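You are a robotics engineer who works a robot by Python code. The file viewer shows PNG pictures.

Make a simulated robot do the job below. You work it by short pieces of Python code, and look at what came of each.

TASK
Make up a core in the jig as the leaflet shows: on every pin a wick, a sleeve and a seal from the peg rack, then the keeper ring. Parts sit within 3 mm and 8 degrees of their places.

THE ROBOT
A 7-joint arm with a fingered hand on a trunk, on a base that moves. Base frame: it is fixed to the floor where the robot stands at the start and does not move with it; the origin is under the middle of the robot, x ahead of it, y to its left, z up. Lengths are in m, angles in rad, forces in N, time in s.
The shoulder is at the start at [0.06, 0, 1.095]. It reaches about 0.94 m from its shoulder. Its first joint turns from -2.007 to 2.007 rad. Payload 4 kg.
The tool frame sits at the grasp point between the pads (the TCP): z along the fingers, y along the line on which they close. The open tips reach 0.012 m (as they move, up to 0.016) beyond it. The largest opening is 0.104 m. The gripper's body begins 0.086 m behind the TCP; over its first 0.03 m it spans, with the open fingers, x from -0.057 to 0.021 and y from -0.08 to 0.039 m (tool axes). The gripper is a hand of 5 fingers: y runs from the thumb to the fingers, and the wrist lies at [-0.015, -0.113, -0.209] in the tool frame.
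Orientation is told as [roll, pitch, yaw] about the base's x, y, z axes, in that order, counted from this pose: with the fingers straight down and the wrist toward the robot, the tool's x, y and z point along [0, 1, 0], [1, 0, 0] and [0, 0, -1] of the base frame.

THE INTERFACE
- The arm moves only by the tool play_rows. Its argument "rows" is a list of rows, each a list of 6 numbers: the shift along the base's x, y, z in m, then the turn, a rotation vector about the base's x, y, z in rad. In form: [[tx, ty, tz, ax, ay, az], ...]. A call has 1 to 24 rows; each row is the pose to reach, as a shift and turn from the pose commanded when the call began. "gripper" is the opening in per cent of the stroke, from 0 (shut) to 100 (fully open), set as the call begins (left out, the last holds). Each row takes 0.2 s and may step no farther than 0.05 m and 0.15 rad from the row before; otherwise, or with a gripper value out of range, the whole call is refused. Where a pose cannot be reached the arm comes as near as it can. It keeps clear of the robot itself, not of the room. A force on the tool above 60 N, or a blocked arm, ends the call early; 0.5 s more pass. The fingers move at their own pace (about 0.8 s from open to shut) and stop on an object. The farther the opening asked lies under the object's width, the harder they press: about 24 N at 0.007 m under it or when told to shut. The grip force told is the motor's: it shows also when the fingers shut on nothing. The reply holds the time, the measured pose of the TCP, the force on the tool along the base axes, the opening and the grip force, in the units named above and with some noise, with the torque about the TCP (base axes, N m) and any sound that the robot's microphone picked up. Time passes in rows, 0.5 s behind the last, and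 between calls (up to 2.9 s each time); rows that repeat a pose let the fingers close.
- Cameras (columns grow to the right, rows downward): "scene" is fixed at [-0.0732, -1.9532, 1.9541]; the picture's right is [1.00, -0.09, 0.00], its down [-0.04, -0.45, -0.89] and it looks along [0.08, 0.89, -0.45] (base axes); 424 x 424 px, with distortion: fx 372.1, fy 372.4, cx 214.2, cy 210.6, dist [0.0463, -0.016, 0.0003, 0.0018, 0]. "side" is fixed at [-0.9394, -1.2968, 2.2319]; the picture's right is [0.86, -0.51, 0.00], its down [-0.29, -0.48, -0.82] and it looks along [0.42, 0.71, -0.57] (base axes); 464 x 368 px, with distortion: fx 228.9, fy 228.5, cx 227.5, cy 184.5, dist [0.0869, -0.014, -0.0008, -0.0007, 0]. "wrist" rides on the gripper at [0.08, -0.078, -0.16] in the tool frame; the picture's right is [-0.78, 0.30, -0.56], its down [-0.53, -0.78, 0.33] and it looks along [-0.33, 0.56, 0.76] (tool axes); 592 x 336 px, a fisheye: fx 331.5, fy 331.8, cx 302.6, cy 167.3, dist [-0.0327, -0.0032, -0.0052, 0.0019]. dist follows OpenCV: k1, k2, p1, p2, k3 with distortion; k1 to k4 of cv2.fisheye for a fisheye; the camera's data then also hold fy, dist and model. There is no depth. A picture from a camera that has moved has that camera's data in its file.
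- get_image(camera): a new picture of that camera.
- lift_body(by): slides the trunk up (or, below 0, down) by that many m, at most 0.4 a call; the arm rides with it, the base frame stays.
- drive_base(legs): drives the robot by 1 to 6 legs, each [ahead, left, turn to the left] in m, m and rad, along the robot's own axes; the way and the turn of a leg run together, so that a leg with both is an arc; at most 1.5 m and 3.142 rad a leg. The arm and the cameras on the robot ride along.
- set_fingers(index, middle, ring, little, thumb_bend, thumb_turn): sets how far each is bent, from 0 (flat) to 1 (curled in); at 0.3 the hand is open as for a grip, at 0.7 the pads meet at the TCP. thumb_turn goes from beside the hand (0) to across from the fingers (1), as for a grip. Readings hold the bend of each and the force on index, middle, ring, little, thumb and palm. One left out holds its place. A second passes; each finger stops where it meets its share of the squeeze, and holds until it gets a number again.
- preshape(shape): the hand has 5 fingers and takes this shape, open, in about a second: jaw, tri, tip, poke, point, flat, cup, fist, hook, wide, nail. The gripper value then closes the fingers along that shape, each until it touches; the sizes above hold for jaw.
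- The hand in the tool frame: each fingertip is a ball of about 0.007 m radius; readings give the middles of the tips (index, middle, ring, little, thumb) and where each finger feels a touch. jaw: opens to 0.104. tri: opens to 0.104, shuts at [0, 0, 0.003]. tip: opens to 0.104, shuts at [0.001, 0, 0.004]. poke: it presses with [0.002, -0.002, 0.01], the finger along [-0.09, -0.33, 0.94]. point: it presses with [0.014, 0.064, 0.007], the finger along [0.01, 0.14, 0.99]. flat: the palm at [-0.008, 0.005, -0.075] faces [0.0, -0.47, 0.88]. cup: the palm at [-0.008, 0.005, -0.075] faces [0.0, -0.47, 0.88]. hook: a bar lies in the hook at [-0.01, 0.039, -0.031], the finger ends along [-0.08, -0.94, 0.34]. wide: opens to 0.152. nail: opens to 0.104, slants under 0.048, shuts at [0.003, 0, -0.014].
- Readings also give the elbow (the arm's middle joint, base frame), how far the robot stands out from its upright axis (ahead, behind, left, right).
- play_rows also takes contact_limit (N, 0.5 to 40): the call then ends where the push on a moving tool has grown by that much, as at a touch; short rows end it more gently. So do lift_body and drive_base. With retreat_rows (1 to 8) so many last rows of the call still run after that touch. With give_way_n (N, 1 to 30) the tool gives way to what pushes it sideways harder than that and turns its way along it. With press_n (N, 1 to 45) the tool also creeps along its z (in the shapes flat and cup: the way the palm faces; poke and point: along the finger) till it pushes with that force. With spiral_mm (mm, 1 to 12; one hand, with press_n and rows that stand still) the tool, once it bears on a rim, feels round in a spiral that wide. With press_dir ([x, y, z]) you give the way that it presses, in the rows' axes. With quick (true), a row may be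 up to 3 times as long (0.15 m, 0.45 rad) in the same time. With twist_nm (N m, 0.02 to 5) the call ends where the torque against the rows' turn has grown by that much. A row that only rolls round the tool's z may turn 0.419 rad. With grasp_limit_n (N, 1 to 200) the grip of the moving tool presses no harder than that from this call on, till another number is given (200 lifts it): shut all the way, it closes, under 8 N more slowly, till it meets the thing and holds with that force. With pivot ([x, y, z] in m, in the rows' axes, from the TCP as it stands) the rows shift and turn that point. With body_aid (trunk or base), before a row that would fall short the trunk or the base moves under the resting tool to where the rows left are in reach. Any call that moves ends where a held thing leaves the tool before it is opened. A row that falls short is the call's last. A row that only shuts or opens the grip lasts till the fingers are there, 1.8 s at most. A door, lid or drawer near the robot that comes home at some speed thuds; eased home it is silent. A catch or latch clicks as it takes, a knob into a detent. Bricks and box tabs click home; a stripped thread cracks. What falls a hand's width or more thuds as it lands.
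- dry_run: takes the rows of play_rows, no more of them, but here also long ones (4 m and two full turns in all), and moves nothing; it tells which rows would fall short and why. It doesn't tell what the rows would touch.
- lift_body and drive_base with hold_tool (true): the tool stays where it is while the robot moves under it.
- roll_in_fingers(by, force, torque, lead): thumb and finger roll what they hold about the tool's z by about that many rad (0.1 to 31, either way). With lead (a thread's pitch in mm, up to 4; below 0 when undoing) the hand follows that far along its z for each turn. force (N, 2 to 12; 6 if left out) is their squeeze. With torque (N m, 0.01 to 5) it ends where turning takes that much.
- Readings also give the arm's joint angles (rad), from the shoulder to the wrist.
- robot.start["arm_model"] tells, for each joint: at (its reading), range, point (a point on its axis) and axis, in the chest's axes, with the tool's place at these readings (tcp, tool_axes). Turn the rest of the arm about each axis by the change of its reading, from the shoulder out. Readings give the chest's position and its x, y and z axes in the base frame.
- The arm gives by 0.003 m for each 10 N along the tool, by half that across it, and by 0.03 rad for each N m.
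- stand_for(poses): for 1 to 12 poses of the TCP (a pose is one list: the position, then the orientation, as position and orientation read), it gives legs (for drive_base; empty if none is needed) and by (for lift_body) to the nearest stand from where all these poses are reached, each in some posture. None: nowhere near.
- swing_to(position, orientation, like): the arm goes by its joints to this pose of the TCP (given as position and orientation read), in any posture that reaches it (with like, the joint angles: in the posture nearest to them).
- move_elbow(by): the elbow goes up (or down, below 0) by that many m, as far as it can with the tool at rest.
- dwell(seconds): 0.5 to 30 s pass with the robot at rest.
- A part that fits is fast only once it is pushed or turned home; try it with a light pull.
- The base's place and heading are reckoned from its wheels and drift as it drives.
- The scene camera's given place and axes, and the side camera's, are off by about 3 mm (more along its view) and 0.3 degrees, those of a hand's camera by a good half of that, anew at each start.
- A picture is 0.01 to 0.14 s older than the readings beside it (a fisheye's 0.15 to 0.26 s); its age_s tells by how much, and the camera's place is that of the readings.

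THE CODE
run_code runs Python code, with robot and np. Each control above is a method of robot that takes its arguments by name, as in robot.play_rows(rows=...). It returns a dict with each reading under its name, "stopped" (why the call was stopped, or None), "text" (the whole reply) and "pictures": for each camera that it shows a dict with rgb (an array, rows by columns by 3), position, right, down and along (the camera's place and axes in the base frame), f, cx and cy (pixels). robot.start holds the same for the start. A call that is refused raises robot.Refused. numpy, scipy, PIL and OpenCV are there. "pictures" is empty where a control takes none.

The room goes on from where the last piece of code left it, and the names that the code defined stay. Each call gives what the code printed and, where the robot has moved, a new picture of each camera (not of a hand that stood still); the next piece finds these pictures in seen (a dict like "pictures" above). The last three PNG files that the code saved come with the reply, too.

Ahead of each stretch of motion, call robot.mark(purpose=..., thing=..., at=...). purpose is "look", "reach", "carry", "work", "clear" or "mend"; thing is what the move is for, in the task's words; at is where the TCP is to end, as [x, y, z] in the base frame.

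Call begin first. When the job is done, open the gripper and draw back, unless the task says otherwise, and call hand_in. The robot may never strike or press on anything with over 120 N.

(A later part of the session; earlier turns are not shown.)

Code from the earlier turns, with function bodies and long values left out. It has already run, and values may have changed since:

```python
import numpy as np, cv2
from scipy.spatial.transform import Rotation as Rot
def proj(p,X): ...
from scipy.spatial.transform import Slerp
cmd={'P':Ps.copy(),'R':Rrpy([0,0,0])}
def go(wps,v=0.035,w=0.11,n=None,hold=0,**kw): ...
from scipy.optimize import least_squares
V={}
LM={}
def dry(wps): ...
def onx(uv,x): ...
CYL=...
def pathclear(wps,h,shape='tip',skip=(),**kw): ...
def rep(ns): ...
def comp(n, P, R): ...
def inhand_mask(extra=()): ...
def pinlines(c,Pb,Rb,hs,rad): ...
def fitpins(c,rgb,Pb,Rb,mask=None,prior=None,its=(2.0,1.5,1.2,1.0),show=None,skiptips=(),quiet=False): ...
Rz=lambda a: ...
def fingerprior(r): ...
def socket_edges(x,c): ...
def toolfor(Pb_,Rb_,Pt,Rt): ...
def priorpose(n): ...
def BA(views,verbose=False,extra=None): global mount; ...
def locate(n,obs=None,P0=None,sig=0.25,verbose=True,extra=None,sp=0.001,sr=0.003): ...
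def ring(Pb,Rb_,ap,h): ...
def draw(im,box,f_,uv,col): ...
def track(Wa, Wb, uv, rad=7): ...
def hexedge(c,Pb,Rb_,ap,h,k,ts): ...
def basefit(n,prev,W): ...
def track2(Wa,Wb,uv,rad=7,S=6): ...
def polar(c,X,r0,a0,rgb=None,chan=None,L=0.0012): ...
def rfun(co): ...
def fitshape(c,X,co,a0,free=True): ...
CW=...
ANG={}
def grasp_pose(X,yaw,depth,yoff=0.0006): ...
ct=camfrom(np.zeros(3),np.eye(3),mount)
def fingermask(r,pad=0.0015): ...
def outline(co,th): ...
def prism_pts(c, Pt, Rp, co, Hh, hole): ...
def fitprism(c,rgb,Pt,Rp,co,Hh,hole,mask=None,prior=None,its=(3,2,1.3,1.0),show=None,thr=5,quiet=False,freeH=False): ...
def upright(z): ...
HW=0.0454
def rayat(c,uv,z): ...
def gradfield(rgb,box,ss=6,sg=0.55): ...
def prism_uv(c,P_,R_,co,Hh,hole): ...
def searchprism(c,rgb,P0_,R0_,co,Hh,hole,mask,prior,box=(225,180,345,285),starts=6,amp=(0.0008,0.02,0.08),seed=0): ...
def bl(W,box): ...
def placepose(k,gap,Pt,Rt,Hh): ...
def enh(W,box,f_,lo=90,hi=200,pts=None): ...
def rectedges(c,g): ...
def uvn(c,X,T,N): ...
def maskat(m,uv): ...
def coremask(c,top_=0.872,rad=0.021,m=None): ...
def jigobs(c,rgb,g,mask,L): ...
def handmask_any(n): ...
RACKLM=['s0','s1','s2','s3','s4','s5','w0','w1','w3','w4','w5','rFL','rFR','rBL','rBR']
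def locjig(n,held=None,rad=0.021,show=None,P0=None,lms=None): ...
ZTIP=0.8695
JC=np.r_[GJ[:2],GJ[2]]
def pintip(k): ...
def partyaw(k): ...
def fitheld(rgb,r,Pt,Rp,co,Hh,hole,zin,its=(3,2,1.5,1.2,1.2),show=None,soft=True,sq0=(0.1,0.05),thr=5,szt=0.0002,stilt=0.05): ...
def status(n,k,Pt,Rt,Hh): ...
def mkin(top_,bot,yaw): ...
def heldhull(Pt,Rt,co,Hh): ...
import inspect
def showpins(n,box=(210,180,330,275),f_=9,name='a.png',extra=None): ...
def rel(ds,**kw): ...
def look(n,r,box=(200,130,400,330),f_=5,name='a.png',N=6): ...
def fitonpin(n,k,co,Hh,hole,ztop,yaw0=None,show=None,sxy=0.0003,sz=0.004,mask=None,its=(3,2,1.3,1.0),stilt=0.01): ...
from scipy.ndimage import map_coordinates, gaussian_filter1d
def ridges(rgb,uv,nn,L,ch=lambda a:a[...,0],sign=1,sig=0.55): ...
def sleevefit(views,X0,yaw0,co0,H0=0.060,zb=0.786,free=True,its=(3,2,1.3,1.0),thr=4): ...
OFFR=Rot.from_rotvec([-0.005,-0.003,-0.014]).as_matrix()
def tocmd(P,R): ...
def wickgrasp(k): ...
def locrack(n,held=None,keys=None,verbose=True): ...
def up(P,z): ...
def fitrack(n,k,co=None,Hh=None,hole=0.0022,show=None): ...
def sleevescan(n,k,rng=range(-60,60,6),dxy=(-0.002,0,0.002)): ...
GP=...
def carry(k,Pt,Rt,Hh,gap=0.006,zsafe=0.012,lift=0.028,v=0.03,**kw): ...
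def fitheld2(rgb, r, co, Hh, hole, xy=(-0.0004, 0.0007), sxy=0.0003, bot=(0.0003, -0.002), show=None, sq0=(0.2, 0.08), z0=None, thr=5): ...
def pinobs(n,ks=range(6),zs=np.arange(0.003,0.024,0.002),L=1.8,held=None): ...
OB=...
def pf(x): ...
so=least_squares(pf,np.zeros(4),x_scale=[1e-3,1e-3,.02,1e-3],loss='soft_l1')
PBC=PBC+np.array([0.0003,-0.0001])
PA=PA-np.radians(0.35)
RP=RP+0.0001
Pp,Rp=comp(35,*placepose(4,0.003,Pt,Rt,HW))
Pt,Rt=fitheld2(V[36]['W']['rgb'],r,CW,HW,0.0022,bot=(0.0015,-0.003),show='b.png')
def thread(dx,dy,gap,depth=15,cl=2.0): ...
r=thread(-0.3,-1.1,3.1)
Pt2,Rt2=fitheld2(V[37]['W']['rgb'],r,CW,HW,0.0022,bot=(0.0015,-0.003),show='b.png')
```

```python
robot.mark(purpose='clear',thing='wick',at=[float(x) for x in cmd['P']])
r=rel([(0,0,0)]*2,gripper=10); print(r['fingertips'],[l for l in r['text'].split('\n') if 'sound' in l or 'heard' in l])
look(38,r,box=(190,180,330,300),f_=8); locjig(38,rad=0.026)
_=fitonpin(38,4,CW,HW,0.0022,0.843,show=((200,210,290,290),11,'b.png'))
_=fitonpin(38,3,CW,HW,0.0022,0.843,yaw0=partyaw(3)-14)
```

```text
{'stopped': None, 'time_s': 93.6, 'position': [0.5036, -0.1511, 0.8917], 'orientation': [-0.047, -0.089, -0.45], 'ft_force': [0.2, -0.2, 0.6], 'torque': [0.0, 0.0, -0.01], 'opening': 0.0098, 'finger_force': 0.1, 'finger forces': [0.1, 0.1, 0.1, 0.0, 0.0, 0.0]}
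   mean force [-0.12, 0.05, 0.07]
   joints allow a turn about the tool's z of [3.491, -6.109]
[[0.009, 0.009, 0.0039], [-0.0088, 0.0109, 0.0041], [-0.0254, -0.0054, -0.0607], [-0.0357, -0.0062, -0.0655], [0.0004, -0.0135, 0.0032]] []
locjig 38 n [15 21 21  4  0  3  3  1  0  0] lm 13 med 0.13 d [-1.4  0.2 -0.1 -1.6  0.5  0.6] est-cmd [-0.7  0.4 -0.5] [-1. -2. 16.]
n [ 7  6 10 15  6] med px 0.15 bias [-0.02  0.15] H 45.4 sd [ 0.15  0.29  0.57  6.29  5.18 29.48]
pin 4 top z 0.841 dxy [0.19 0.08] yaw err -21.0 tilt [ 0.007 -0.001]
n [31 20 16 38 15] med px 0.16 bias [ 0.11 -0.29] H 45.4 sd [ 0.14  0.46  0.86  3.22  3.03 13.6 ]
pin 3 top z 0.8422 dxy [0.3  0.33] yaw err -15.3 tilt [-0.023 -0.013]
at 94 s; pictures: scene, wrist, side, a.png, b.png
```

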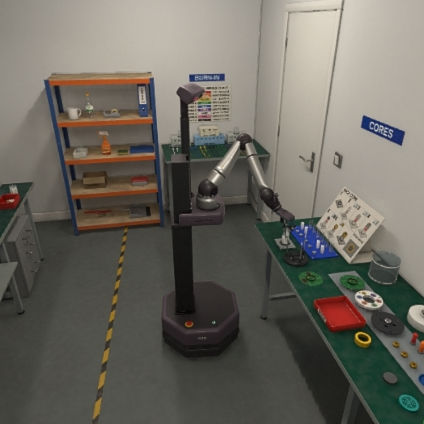

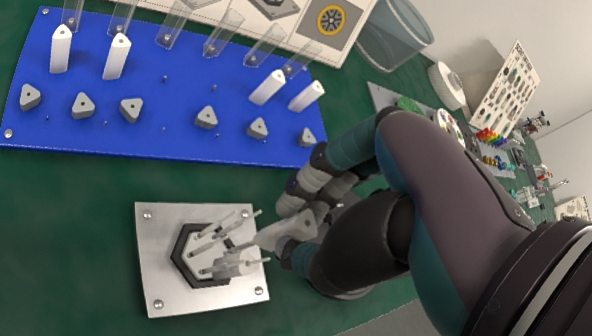

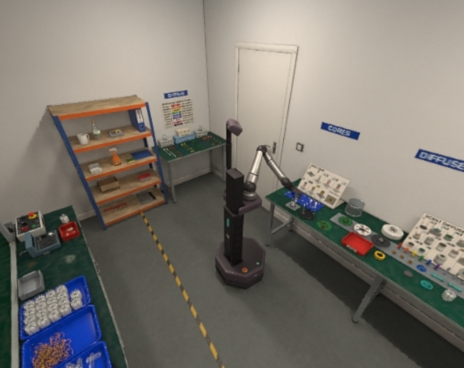

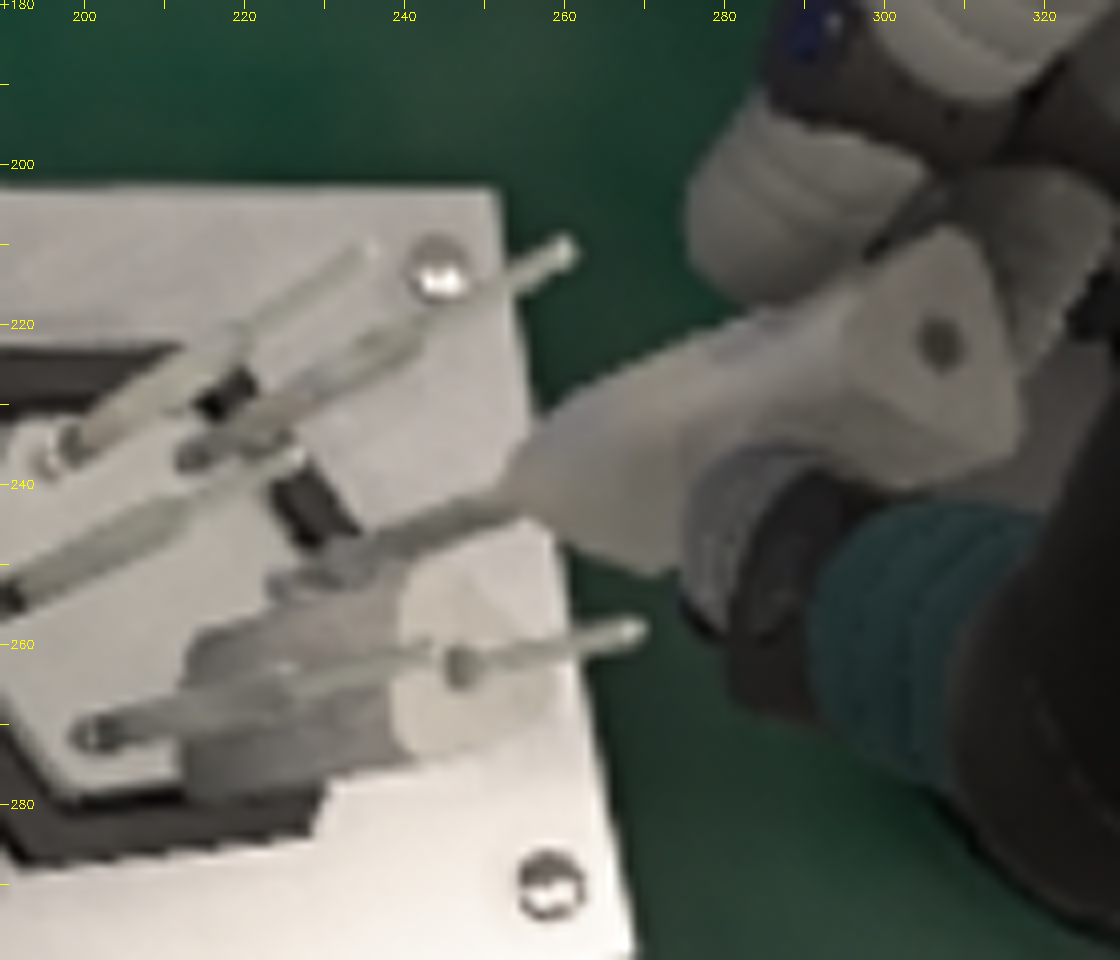

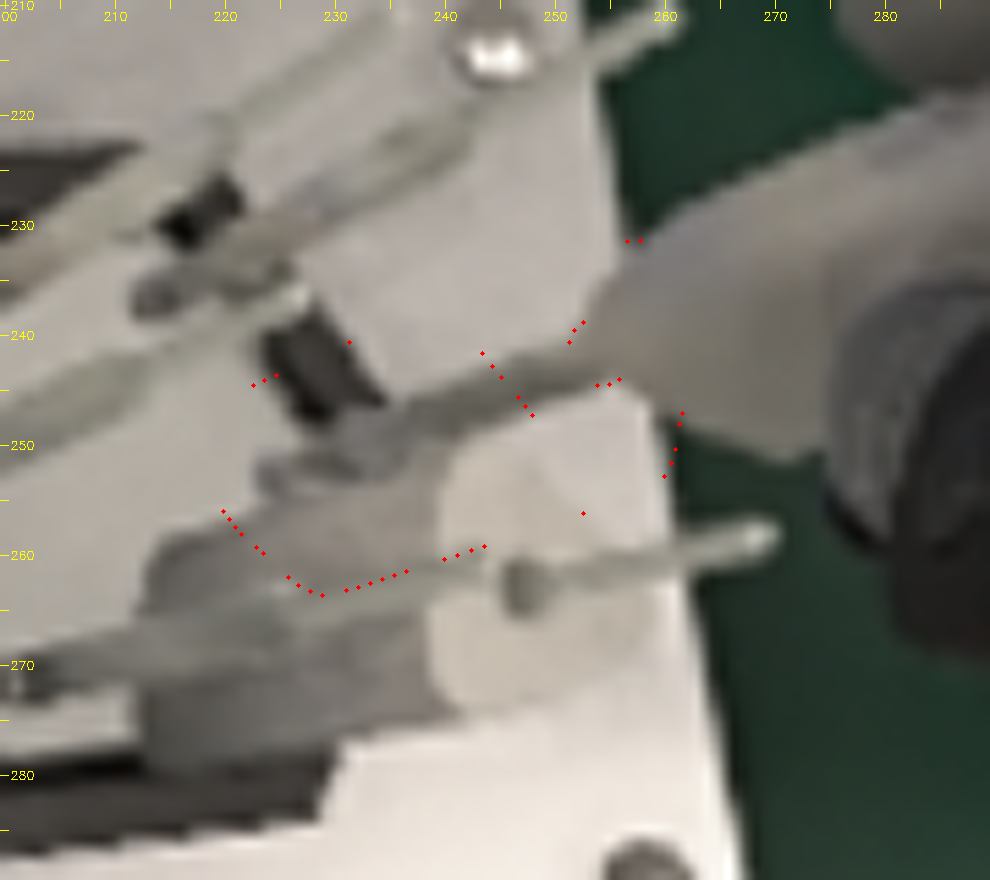

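```python
Pt2,Rt2=fitheld2(V[38]['W']['rgb'],V[38]['r'],CW,HW,0.0022,bot=(0.0015,-0.003),sq0=(0,0),show='c.png'); status(38,4,Pt2,Rt2,HW)
def sounds(r): return [l for l in r['text'].split('\n') if any(w_ in l.lower() for w_ in('sound','heard','snap','thud','click','microphone'))]
r=rel([(0,0,0)]*2,gripper=13.2); print(r['fingertips'],sounds(r))
look(39,r,box=(190,180,330,300),f_=8); locjig(39,rad=0.026)
_=fitonpin(39,4,CW,HW,0.0022,0.843,show=((200,210,290,290),11,'b.png'))
```

```text
held n [ 4 18 27 10 15] med 0.21 top [-0.47  0.64 -8.77] bottom [ 1.83 -3.6  36.37] uv [264.4 239.2] yaw 3.1 +- 1.0 sq [ 0.   -0.01  0.11]
bottom-tip [ -0.96   0.03 -14.69] tilt [ 0.003 -0.004] yaw err 0.5
{'stopped': None, 'time_s': 95.1, 'position': [0.5036, -0.1511, 0.8917], 'orientation': [-0.047, -0.089, -0.45], 'ft_force': [-0.2, -0.3, 0.1], 'torque': [0.0, 0.0, -0.02], 'opening': 0.0144, 'finger_force': 0.0, 'finger forces': [0.0, 0.0, 0.0, 0.0, 0.0, 0.1]}
   mean force [-0.12, -0.29, -0.08]
   joints allow a turn about the tool's z of [3.491, -6.109]
[[0.0084, 0.0137, 0.004], [-0.0078, 0.0144, 0.0042], [-0.0247, -0.0077, -0.0554], [-0.0359, -0.0071, -0.0627], [0.0004, -0.0135, 0.0032]] []
locjig 39 n [15 21 21  4  0  3  3  1  0  0] lm 13 med 0.12 d [-1.4  0.2 -0.  -1.6  0.6  0.6] est-cmd [-0.6  0.4 -0.4] [-1. -2. 16.]
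n [24 36 18 34 15] med px 0.13 bias [ 0.22 -0.08] H 45.4 sd [ 0.11  0.27  0.48  3.92  2.94 11.01]
pin 4 top z 0.8416 dxy [-0.13  0.02] yaw err 8.6 tilt [ 0.005 -0.031]
at 95 s; pictures: scene, wrist, side, c.png, a.png, b.png
```

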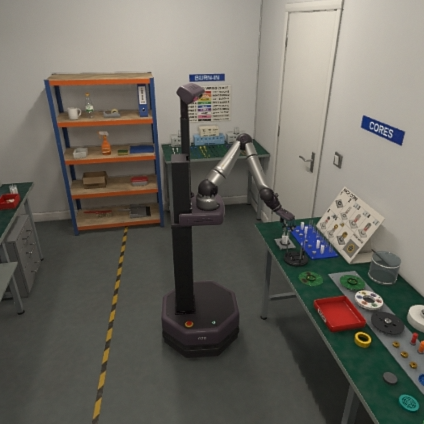

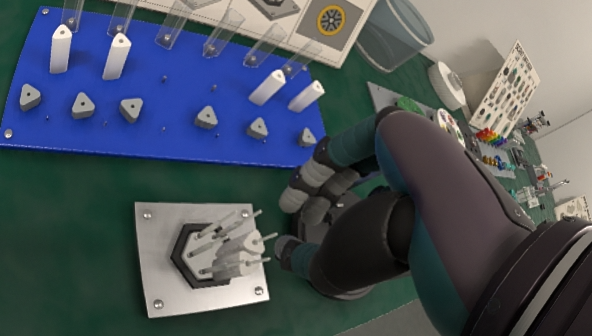

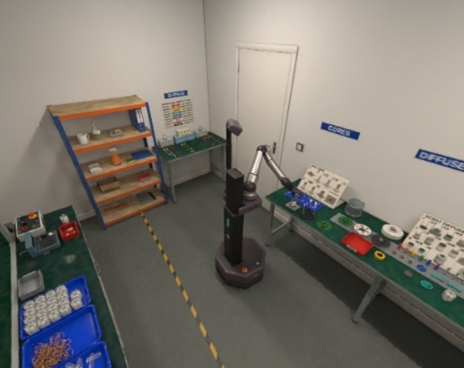

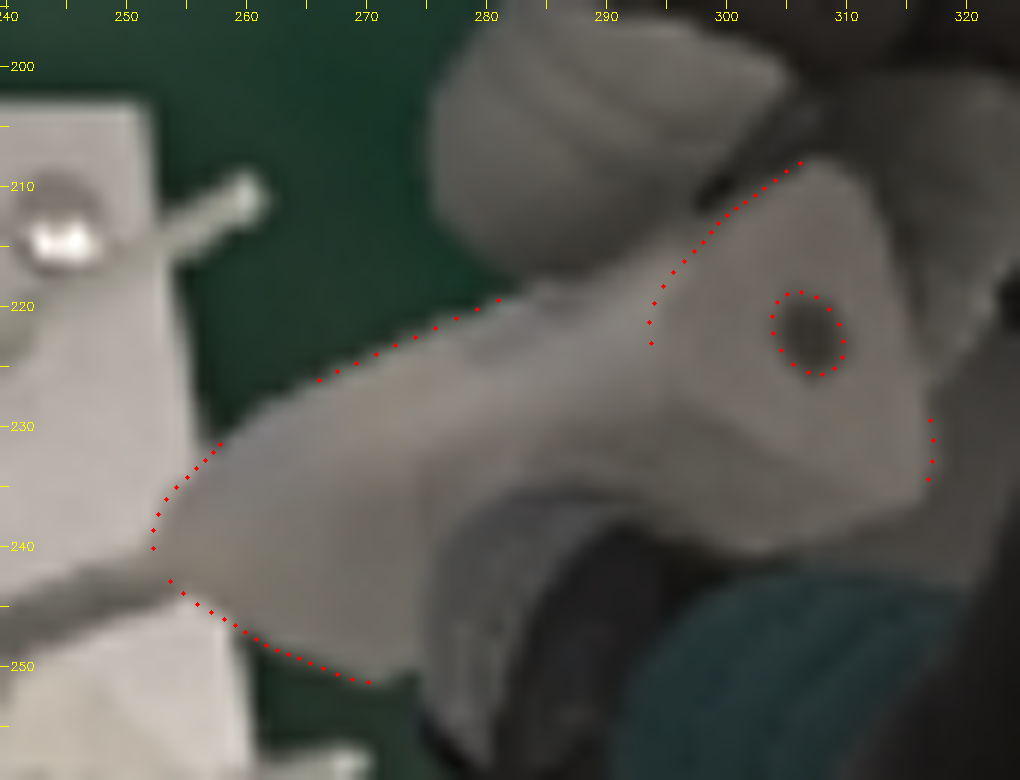

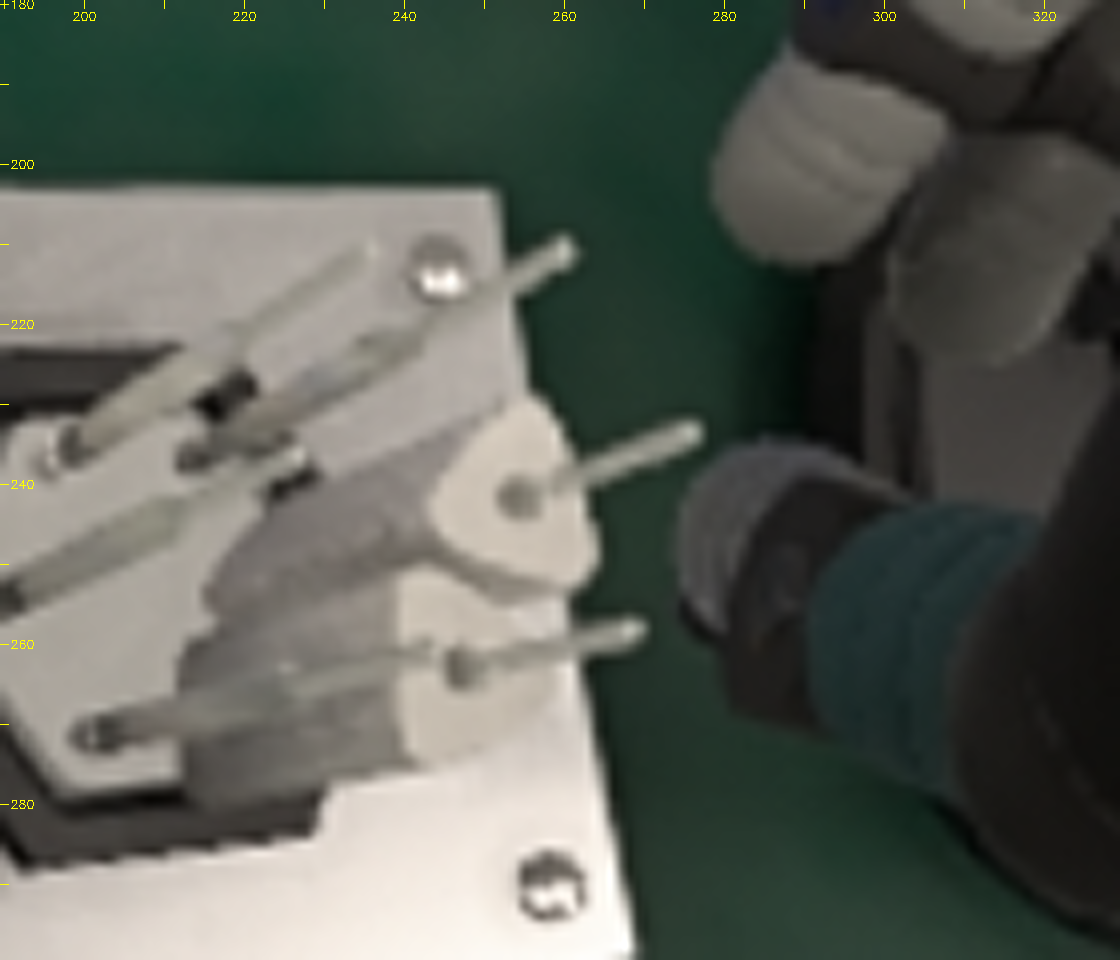

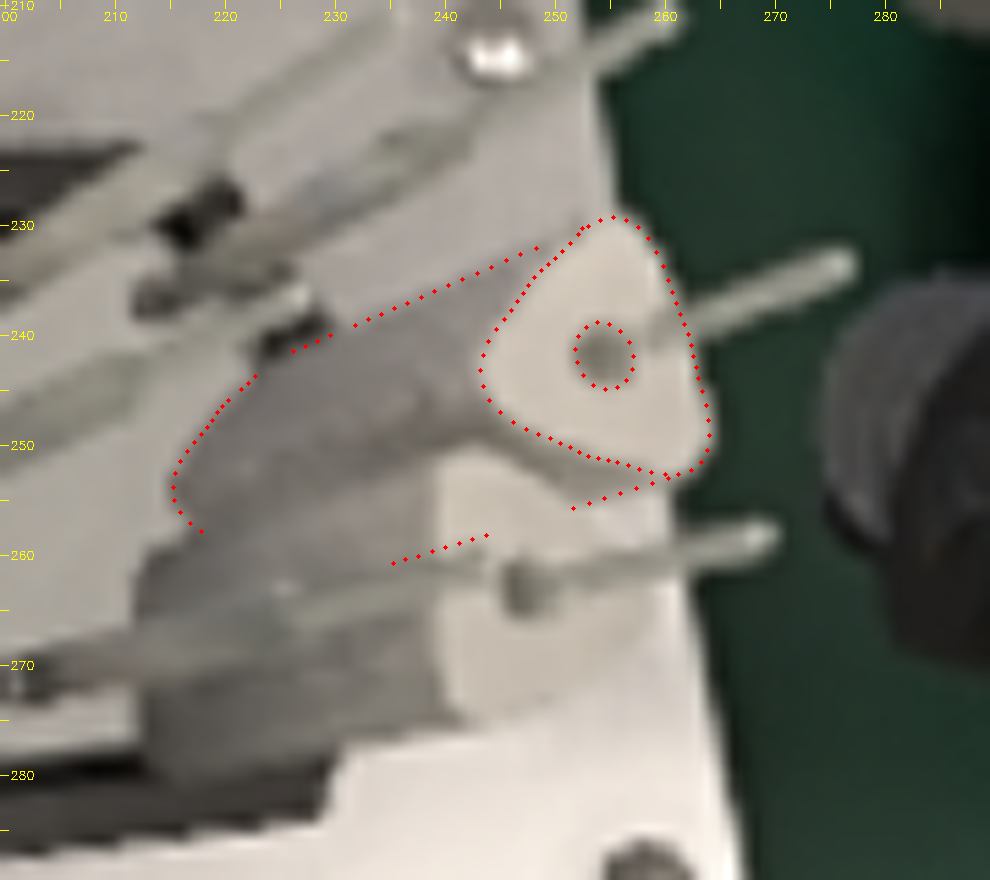

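```python
for k_ in GP:  # sleeves as measured: three corner posts each
    CYL.pop(k_,None)
    for j in range(3):
        a_=np.radians(GP[k_][1]+120*j); CYL[k_+'abc'[j]]=(np.array(GP[k_][0])+0.0075*np.array([np.cos(a_),np.sin(a_)]),0.0042,0.846)
    CYL[k_]=(np.array(GP[k_][0]),0.008,0.846)
OFFR_RACK=np.array([0.0002,-0.0005,0])
PtN,RtN=mkin([0,0.0004,-0.0035],[0,-0.0025,0.0418],0)
def towick(k,n,grip=21):
    Pg,Rg=wickgrasp(k); Pg=Pg+OFFR_RACK; Rg=OFFR@Rg
    Rm=Slerp([0,1],Rot.from_matrix([cmd['R'],Rg])); dv=Pg-cmd['P']; dv[2]=0; u=dv/np.linalg.norm(dv)
    wps=[(cmd['P']+0.35*dv+[0,0,0.003],Rm(0.4).as_matrix()),(Pg-0.035*u+[0,0,0.052],Rm(0.88).as_matrix()),(Pg-0.004*u+[0,0,0.03],Rg),(up(Pg,0.014),Rg)]
    cl=pathclear(wps+[(Pg,Rg)],0.0188,'tri',skip=(k,)); print(cl)
    if cl[0]>1.5 and dry(wps):
        robot.mark(purpose='reach',thing='wick',at=[float(x) for x in Pg])
        r=go(wps,v=0.03,hold=2,gripper=grip,quiet=True); print(r['stopped'],r['opening'],sounds(r)); look(n,r,name=None); locrack(n)
        Pw,aw=fitrack(n,k,show=((235,205,320,270),10,'b.png')); ANG[k]=aw; return r
r=towick('w4',40)
```

```text
(8.0, 'g4', 'f2', 36, 37)
every row is in reach
None 0.0221 []
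loc 40 [-0.7  0.6 -1.   0.8  0.1 -3.9] {'s2': [0.2, -0.1], 's3': [0.1, 0.0], 's4': [0.1, 0.0], 'w1': [-0.1, -0.1], 'w4': [-0.2, 0.2]} sd [0.14 0.14 0.25 2.66 2.49 1.09]
bad [] est-cmd [ 1.1  1.7 -2.3] [ 1. -1. 15.]
n [23 19 26 22 15] med px 0.17 bias [ 0.18 -0.01] H 45.4 sd [ 0.07  0.09  0.1   3.18  1.68 11.03]
w4 d [-0.08 -0.03  0.02] ang -14.7 was -16.425266795207623
at 98 s; pictures: scene, wrist, side, b.png
```

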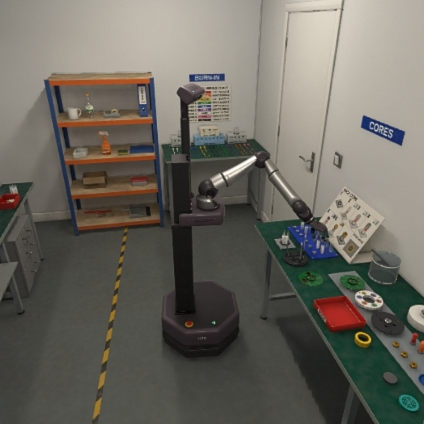

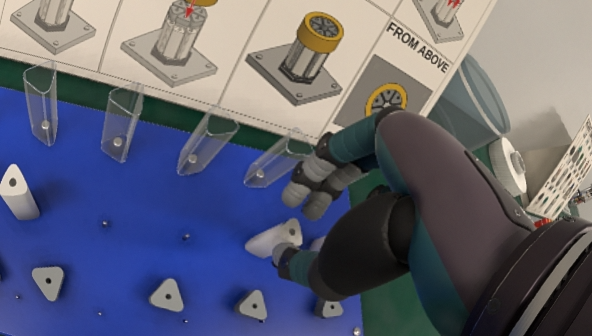

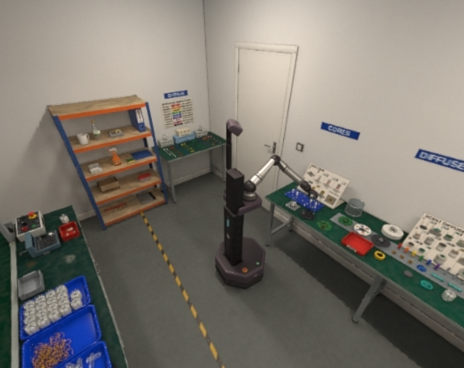

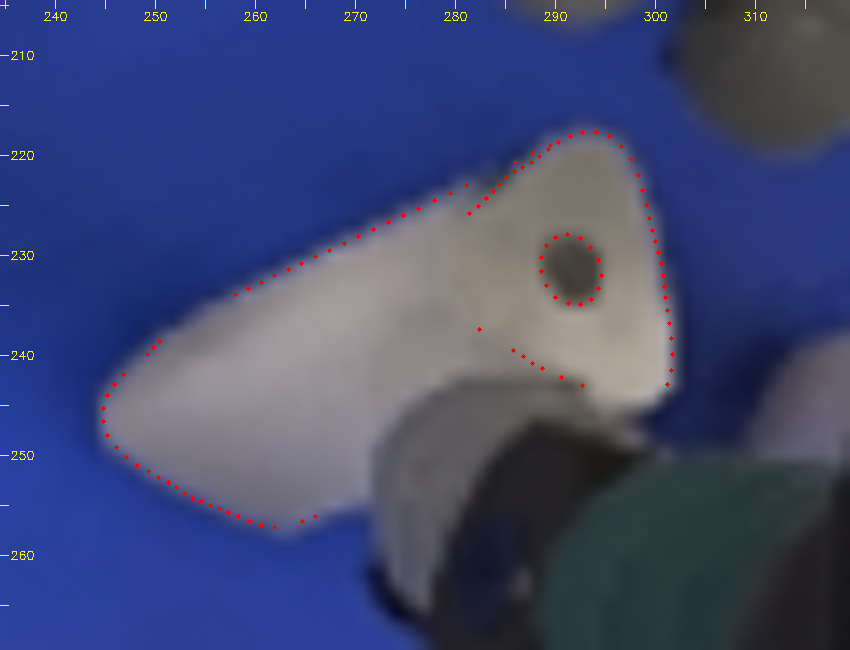

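```python
def takewick(k,n,force=1.5):
    Pg,Rg=comp(n,*wickgrasp(k)); Pg=Pg*0.75+0.25*(wickgrasp(k)[0]+OFFR_RACK)
    r=go([(Pg,Rg)],n=3,hold=1,contact_limit=4,quiet=True); print(r['stopped'])
    if r['stopped']: return r
    r=rel([(0,0,0)]*2,gripper=0,grasp_limit_n=force,quiet=True); print('grip',r['opening'],r['finger forces'],r['fingertips'],r['touch'])
    RACKLM.remove(k); CYL.pop(k,None); return r
r=takewick('w4',40); look(41,r,name=None); locrack(41)
Pt0=V[41]['R'].T@(LM['w4']-V[41]['P']); Rt0_=V[41]['R'].T@Rz(np.radians(ANG['w4'])); print('expected in hand',np.round(Pt0*1e3,2),np.round((Pt0-HW*Rt0_[:,2])*1e3,2))
Pt,Rt=fitheld2(V[41]['W']['rgb'],r,CW,HW,0.0022,bot=(0,-0.003),sq0=(0.05,0.05),show='b.png')
```

```text
None
grip 0.0073 [0.6, 0.8, 0.1, 0.0, 1.6, 0.0] [[0.009, 0.0107, 0.0044], [-0.0085, 0.0104, 0.0038], [-0.0247, -0.0071, -0.0574], [-0.0367, -0.008, -0.0631], [0.0006, -0.0132, 0.0031]] [[0.0044, 0.0081, 0.0042], [-0.0027, 0.0067, 0.004], None, None, [-0.0003, -0.006, 0.0047]]
loc 41 [-0.7  0.4 -1.   0.3 -0.7  0. ] {'s2': [0.3, 0.0], 's3': [0.1, 0.0], 's4': [-0.2, 0.1], 'w1': [-0.2, -0.1]} sd [0.16 0.13 0.29 2.61 2.83 1.21]
bad [] est-cmd [ 0.8  1.  -1.5] [ 2. -5. 13.]
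expected in hand [ 0.36  0.31 -3.23] [ 0.26 -2.74 42.06]
held n [ 5 16 23 15 15] med 0.1 top [ 0.21  0.78 -3.42] bottom [ 0.22 -2.39 41.86] uv [263.3 239.9] yaw -0.6 +- 0.9 sq [0.04 0.01 0.02]
at 100 s; pictures: scene, wrist, side, b.png
```

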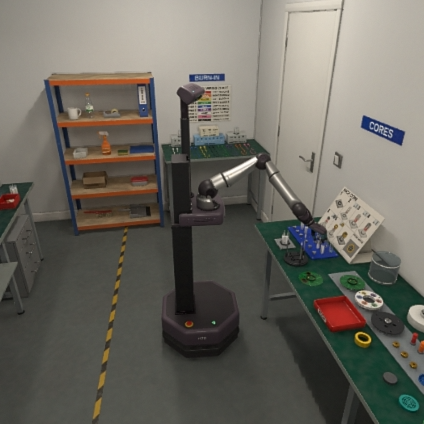

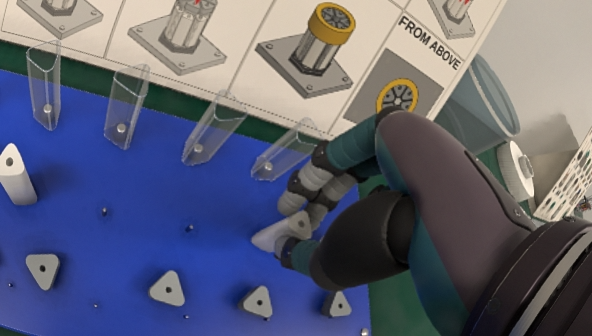

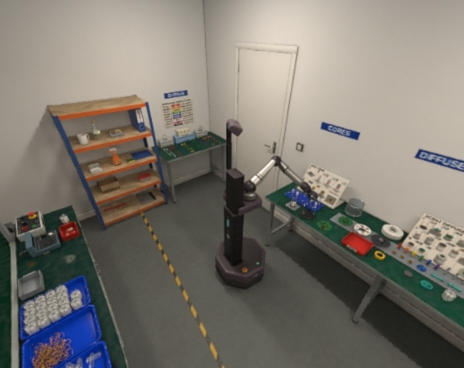

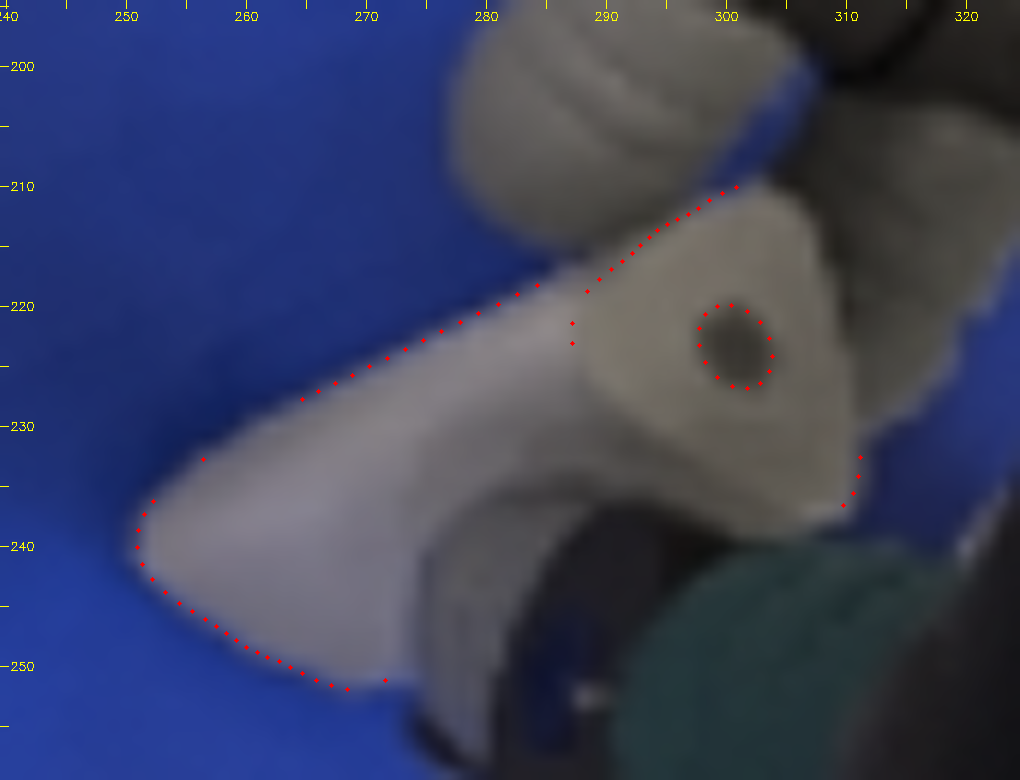

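```python
OFFP=np.array([0.0006,-0.0001,0])
def carry2(k,Pt,Rt,Hh,back=0.055,zup=0.016,lift=0.022):
    Pp,Rp=tocmd(*placepose(k,0.003,Pt,Rt,Hh)); Pc,Rc=cmd['P'].copy(),cmd['R'].copy(); sl=Slerp([0,1],Rot.from_matrix([Rc,Rp])); dv=Pp-Pc; dv[2]=0; u=dv/np.linalg.norm(dv)
    Pe=Pp-back*u+[0,0,zup]; dv=Pe-Pc
    return [(up(Pc,lift),Rc),(np.r_[(Pc+0.15*dv)[:2],Pc[2]+0.65*dv[2]],sl(0.15).as_matrix()),(np.r_[(Pc+0.5*dv)[:2],Pc[2]+0.95*dv[2]],sl(0.6).as_matrix()),(Pe,Rp)],Pp
wps,Pp=carry2(2,Pt,Rt,HW); print(pathclear(wps,0.012,'tri'),wps[-1][0])
if dry(wps):
    robot.mark(purpose='carry',thing='wick',at=[float(x) for x in up(Pp,-0.018)])
    r=go(wps,v=0.024,hold=2,quiet=True); print(r['stopped'],r['opening'],r['finger forces'],sounds(r)); look(42,r,name=None)
    locjig(42,held=heldhull(Pt,Rt,CW,HW),rad=0.027)
    Pt,Rt=fitheld2(V[42]['W']['rgb'],r,CW,HW,0.0022,bot=(0,-0.0025),sq0=(0.1,0.08),show='b.png'); status(42,2,Pt,Rt,HW)
```

```text
(13.9, 'g4', 'f2', 0, 35) [ 0.5364 -0.1459  0.9304]
every row is in reach
None 0.0069 [0.6, 0.6, 0.0, 0.0, 1.2, 0.2] []
locjig 42 n [21 17  0  1  0  1  1  0  0  0] lm 10 med 0.13 d [-0.1  0.1 -0.1 -0.5  0.7  1.2] est-cmd [ 2.2 -1.1  1. ] [ 1. -5. 19.]
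held n [ 4 13 22 15 15] med 0.17 top [ 1.45  0.84 -6.28] bottom [ 0.15 -2.82 38.95] uv [265.1 239.9] yaw -1.1 +- 1.0 sq [0.06 0.05 0.11]
bottom-tip [ 54.16 -20.08  22.92] tilt [0.013 0.026] yaw err -0.3
at 102 s; pictures: scene, wrist, side, b.png
```

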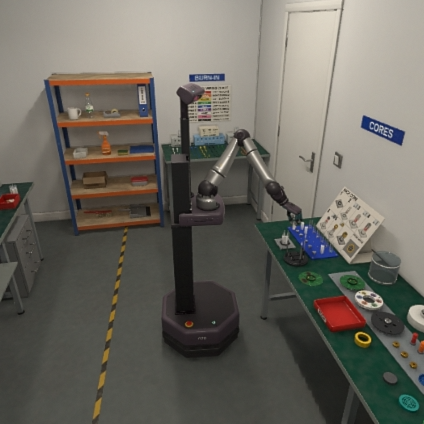

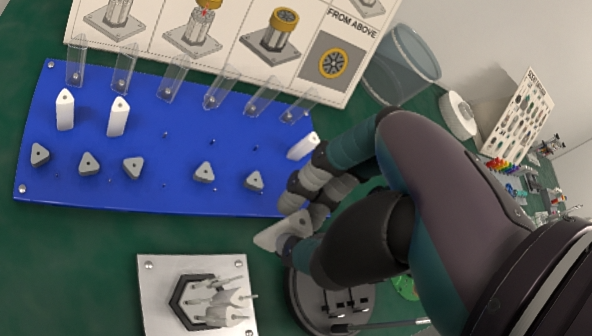

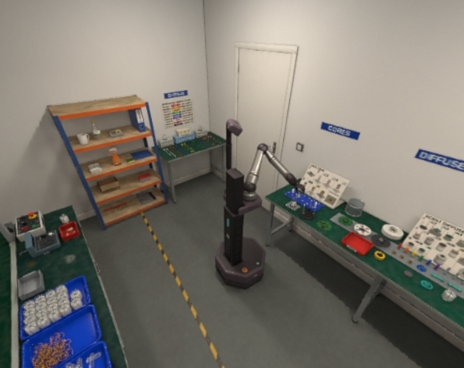

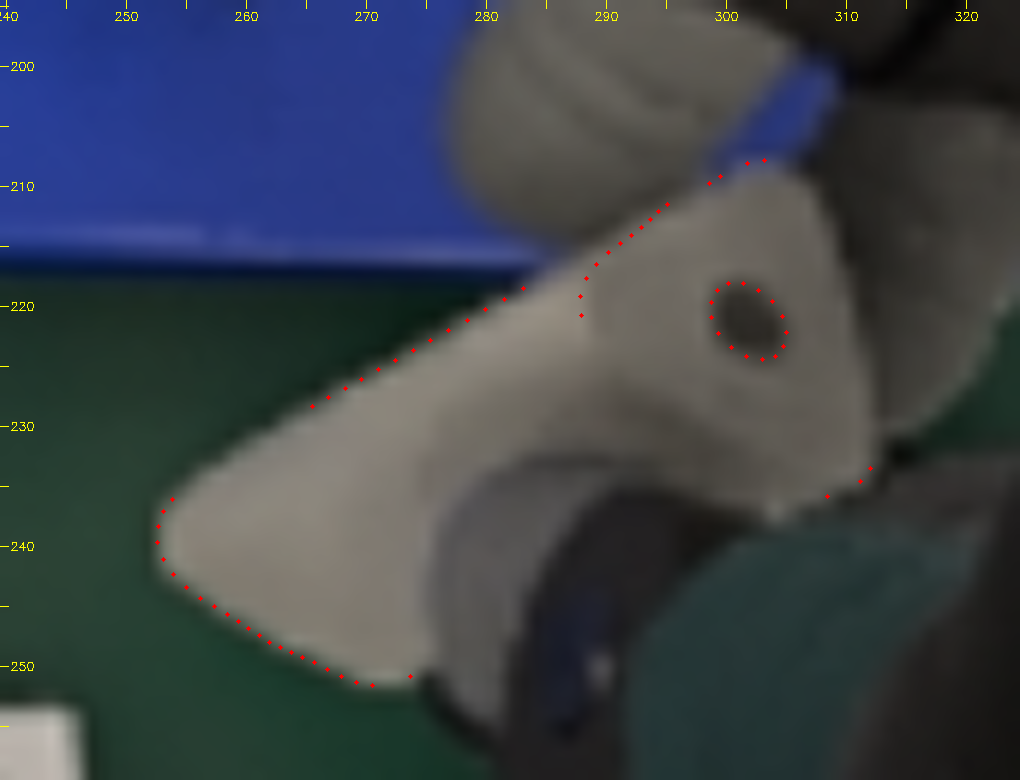

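```python
src=inspect.getsource(fitheld2).replace("(P_[:2]-xy)/sxy*2","((P_+R_[:,2]*(0.0036-P_[2])/R_[2,2])[:2]-xy)/sxy*2").replace("def fitheld2","def fitheld3").replace("xy=(-0.0004,0.0007),sxy=0.0003","xy=(0.0002,0.0002),sxy=0.0002")
exec(src)
def midy(r): f_=np.array(r['fingertips']); return ((f_[0,1]+f_[1,1])/2+f_[4,1])/2
print(midy(V[41]['r']),midy(V[42]['r']),V[42]['r']['fingertips'],V[42]['r']['touch'])
Pt,Rt=fitheld3(V[42]['W']['rgb'],V[42]['r'],CW,HW,0.0022,xy=(0.0004,0.0007),bot=(0,-0.0025),sq0=(0.1,0.08))
def rayslope(Rtool,Pt,Rt,Hh):
    d=Rtool@((Pt-Hh*Rt[:,2])-ct['position']); return d/-d[2]
def hoverpose(k,gap,Pt,Rt,Hh):
    P,R=placepose(k,0,Pt,Rt,Hh); return P-gap*rayslope(R,Pt,Rt,Hh),R
def bottomoff(n,k,Pt,Rt,Hh): return (V[n]['P']+V[n]['R']@(Pt-Hh*Rt[:,2])-pintip(k))*1e3
Pp,Rp=hoverpose(2,0.004,Pt,Rt,HW); Pp=Pp+[0.0000,0.0004,0]; Rp=comp(42,Pp,Rp)[1]
r=go([(Pp+[0.010,-0.003,0.008],Rp),(Pp,Rp)],v=0.018,hold=2,quiet=True); look(43,r,name=None)
locjig(43,held=heldhull(Pt,Rt,CW,HW),rad=0.027); status(43,2,Pt,Rt,HW)
Pt2,Rt2=fitheld3(V[43]['W']['rgb'],r,CW,HW,0.0022,xy=(0.0004,0.0007),bot=(0,-0.0025),sq0=(0.1,0.08),show='b.png'); status(43,2,Pt2,Rt2,HW); print(rayslope(V[43]['R'],Pt,Rt,HW))
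showpins(43,box=(200,190,320,280),f_=9)
```

```text
-0.0013249999999999998 -0.0011000000000000003 [[0.009, 0.0107, 0.0044], [-0.0091, 0.0087, 0.0036], [-0.0253, -0.0077, -0.0584], [-0.0367, -0.008, -0.0631], [0.0, -0.0119, 0.0028]] [[0.0032, 0.0074, 0.0046], [-0.0044, 0.006, 0.0046], None, None, [0.0001, -0.0043, 0.0037]]
held n [ 4 13 22 15 15] med 0.17 top [ 0.8   1.48 -5.01] bottom [-0.32 -2.35 40.21] uv [265.  239.9] yaw -1.3 +- 1.0 sq [0.04 0.04 0.12]
locjig 43 n [12 21 21  1  0  1  2  0  0  0] lm 11 med 0.13 d [-0.5 -0.7  0.9 -1.   0.4  0.3] est-cmd [0.6 0.4 1.4] [-1.  2. 11.]
bottom-tip [-0.84  2.85  5.43] tilt [0.007 0.002] yaw err -0.5
held n [ 4 11 18 15 15] med 0.13 top [ 0.81  1.53 -4.98] bottom [-0.44 -2.5  40.22] uv [265.1 240.2] yaw -3.5 +- 1.6 sq [0.02 0.11 0.09]
bottom-tip [-1.02  2.8   5.41] tilt [0.012 0.003] yaw err -2.7
[ 0.2848 -0.5418 -1.    ]
at 104 s; pictures: scene, wrist, side, b.png, a.png
```

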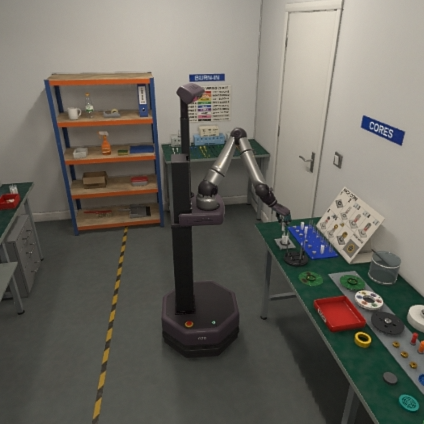

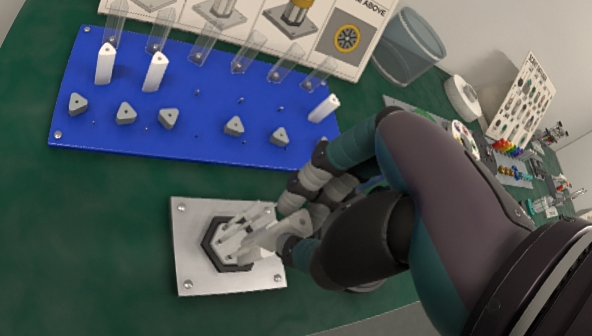

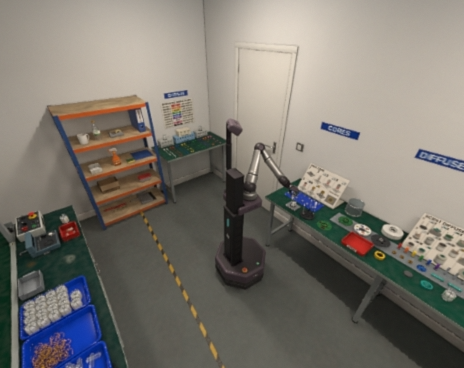

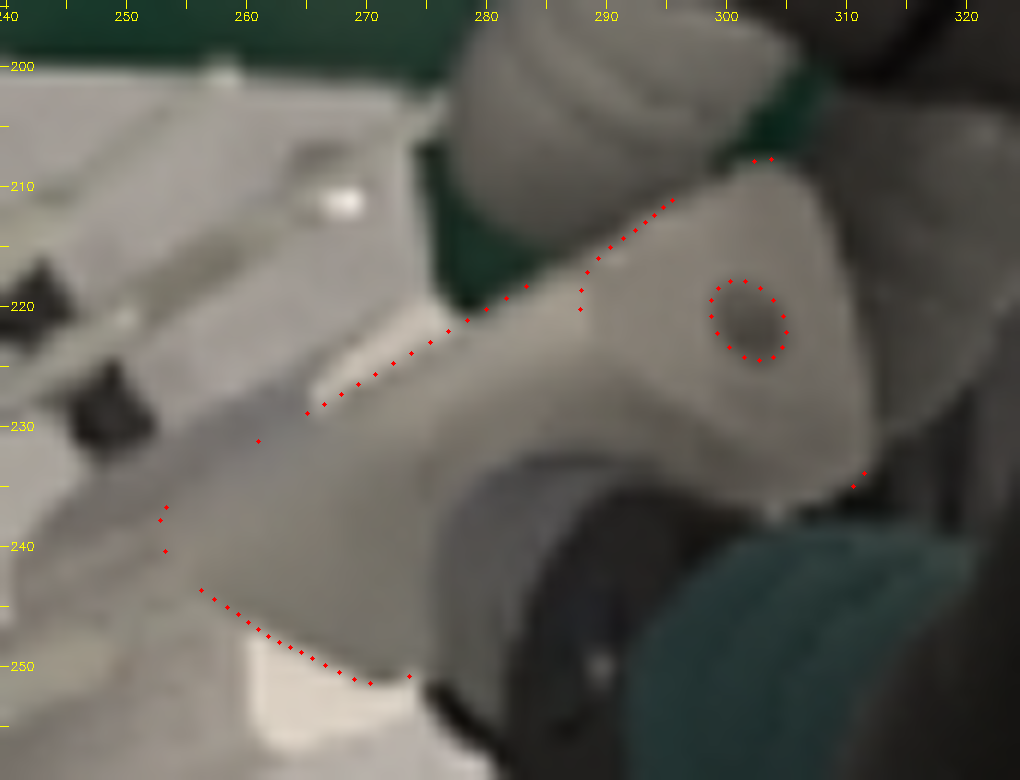

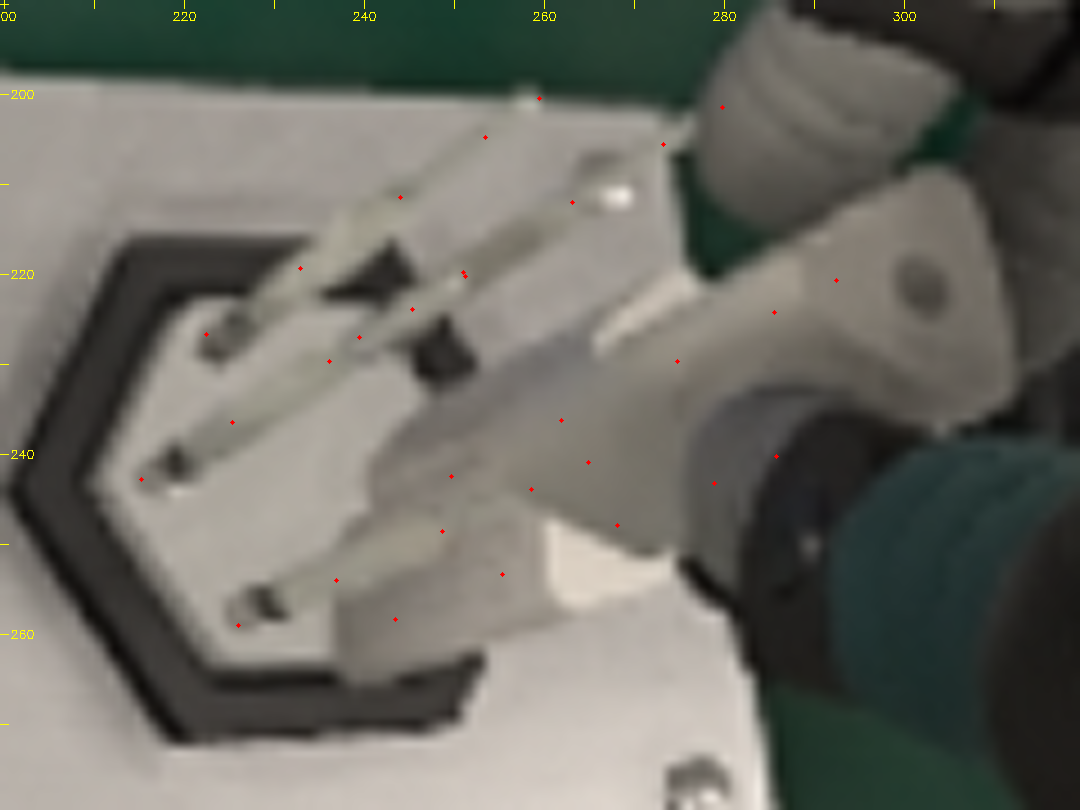

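```python
def rayerr(n,k,Pt,Rt,Hh):
    b=bottomoff(n,k,Pt,Rt,Hh); sl=rayslope(V[n]['R'],Pt,Rt,Hh); e=b+b[2]*sl; print('gap',round(b[2],2),'miss along the ray',np.round(e[:2],2)); return b,sl,e[:2]
def thread2(n,k,Pt,Rt,Hh,depth=15,cl=1.5,extra=(0,0)):
    b,sl,e=rayerr(n,k,Pt,Rt,Hh); tg=[-g*sl for g in np.linspace(b[2],-0.8,4)[1:]]+[np.array([0.3*sl[0],0.3*sl[1],-3.5])]+[np.array([0,0,-z]) for z in(7,11,depth,depth)]
    return rel([t_-b+np.r_[extra,0] for t_ in tg],contact_limit=cl,quiet=True)
b,sl,e=rayerr(43,2,Pt,Rt,HW)
d_=-2.0*sl-b+[0.3,0,0]; r=rel([d_*0.5,d_,d_,d_],quiet=True); look(44,r,name=None); locjig(44,held=heldhull(Pt,Rt,CW,HW),rad=0.027)
b,sl,e=rayerr(44,2,Pt,Rt,HW)
if np.linalg.norm(e)<1.2:
    r=thread2(44,2,Pt,Rt,HW); print(r['stopped'],r['ft_force']); look(45,r,name=None); locjig(45,held=heldhull(Pt,Rt,CW,HW),rad=0.027); status(45,2,Pt,Rt,HW)
    Pt2,Rt2=fitheld3(V[45]['W']['rgb'],r,CW,HW,0.0022,xy=(0.0004,0.0007),bot=(0,-0.0025),sq0=(0.1,0.08),show='b.png'); status(45,2,Pt2,Rt2,HW)
```

```text
gap 5.43 miss along the ray [ 0.71 -0.09]
locjig 44 n [12 21 21  0  0  1  2  1  0  0] lm 11 med 0.19 d [-1.3  1.2  0.1  1.   1.5  0.7] est-cmd [-0.1  1.3  0.5] [ 2.  2. 12.]
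gap 1.06 miss along the ray [-0.65  1.55]
at 105 s; pictures: scene, wrist, side
```

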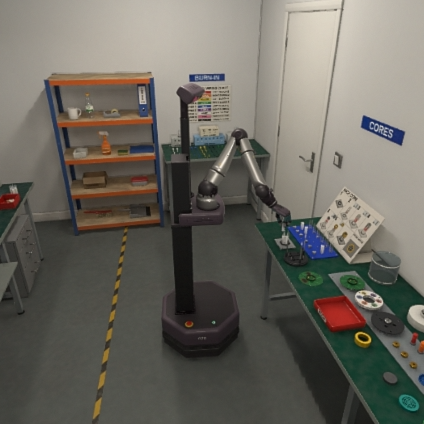

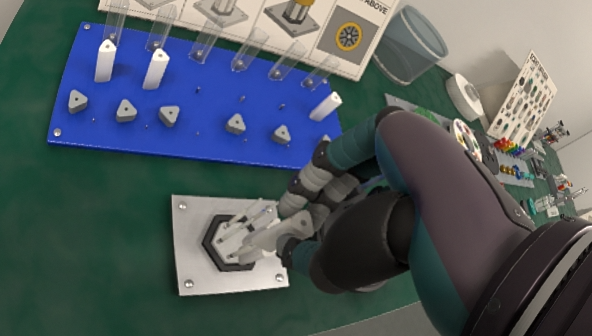

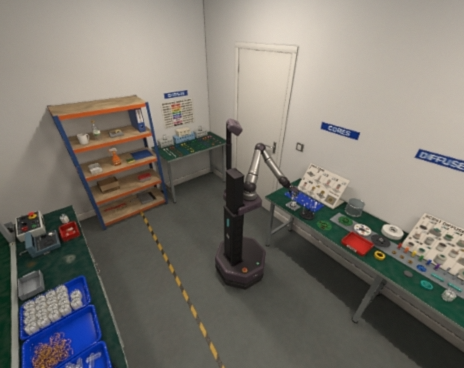

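```python
def thread2(n,k,Pt,Rt,Hh,depth=15,cl=1.5,extra=(0,0)):
    b,sl,e=rayerr(n,k,Pt,Rt,Hh); g0=min(b[2],2.0); gs=([b[2]*0.6+0.8] if b[2]>3 else [g0])+[g0,0.5*g0-0.4,-0.8]
    tg=[-g*sl for g in gs]+[np.array([0.3*sl[0],0.3*sl[1],-3.5])]+[np.array([0,0,-z]) for z in(7,11,depth,depth)]
    return rel([t_-b+np.r_[extra,0] for t_ in tg],contact_limit=cl,quiet=True)
r=thread2(44,2,Pt,Rt,HW,extra=(0.15,0)); print(r['stopped'],r['ft_force']); look(45,r,name=None); locjig(45,held=heldhull(Pt,Rt,CW,HW),rad=0.027); status(45,2,Pt,Rt,HW)
Pt2,Rt2=fitheld3(V[45]['W']['rgb'],r,CW,HW,0.0022,xy=(0.0004,0.0007),bot=(0,-0.0025),sq0=(0.1,0.08),show='b.png'); status(45,2,Pt2,Rt2,HW); print(r['bend'])
```

```text
gap 1.06 miss along the ray [-0.65  1.55]
None [0.2, 0.8, 0.4]
locjig 45 n [12 21 20  0  0  1  2  1  0  0] lm 11 med 0.16 d [-1.2  0.   0.3  0.5  0.7  0.8] est-cmd [ 0.2  0.3 -0.2] [ 1.  2. 13.]
bottom-tip [  0.46  -1.04 -15.66] tilt [0.007 0.001] yaw err -0.4
held n [ 2 15  9 15 15] med 0.16 top [-0.15  1.47 -4.9 ] bottom [ 0.64 -3.29 40.24] uv [263.4 240.4] yaw -2.5 +- 1.6 sq [0.1  0.11 0.06]
bottom-tip [ -0.03   0.22 -15.74] tilt [ 0.009 -0.046] yaw err -1.5
[0.68, 0.69, 0.97, 0.98, 0.65, 1.0]
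at 107 s; pictures: scene, wrist, side, b.png
```

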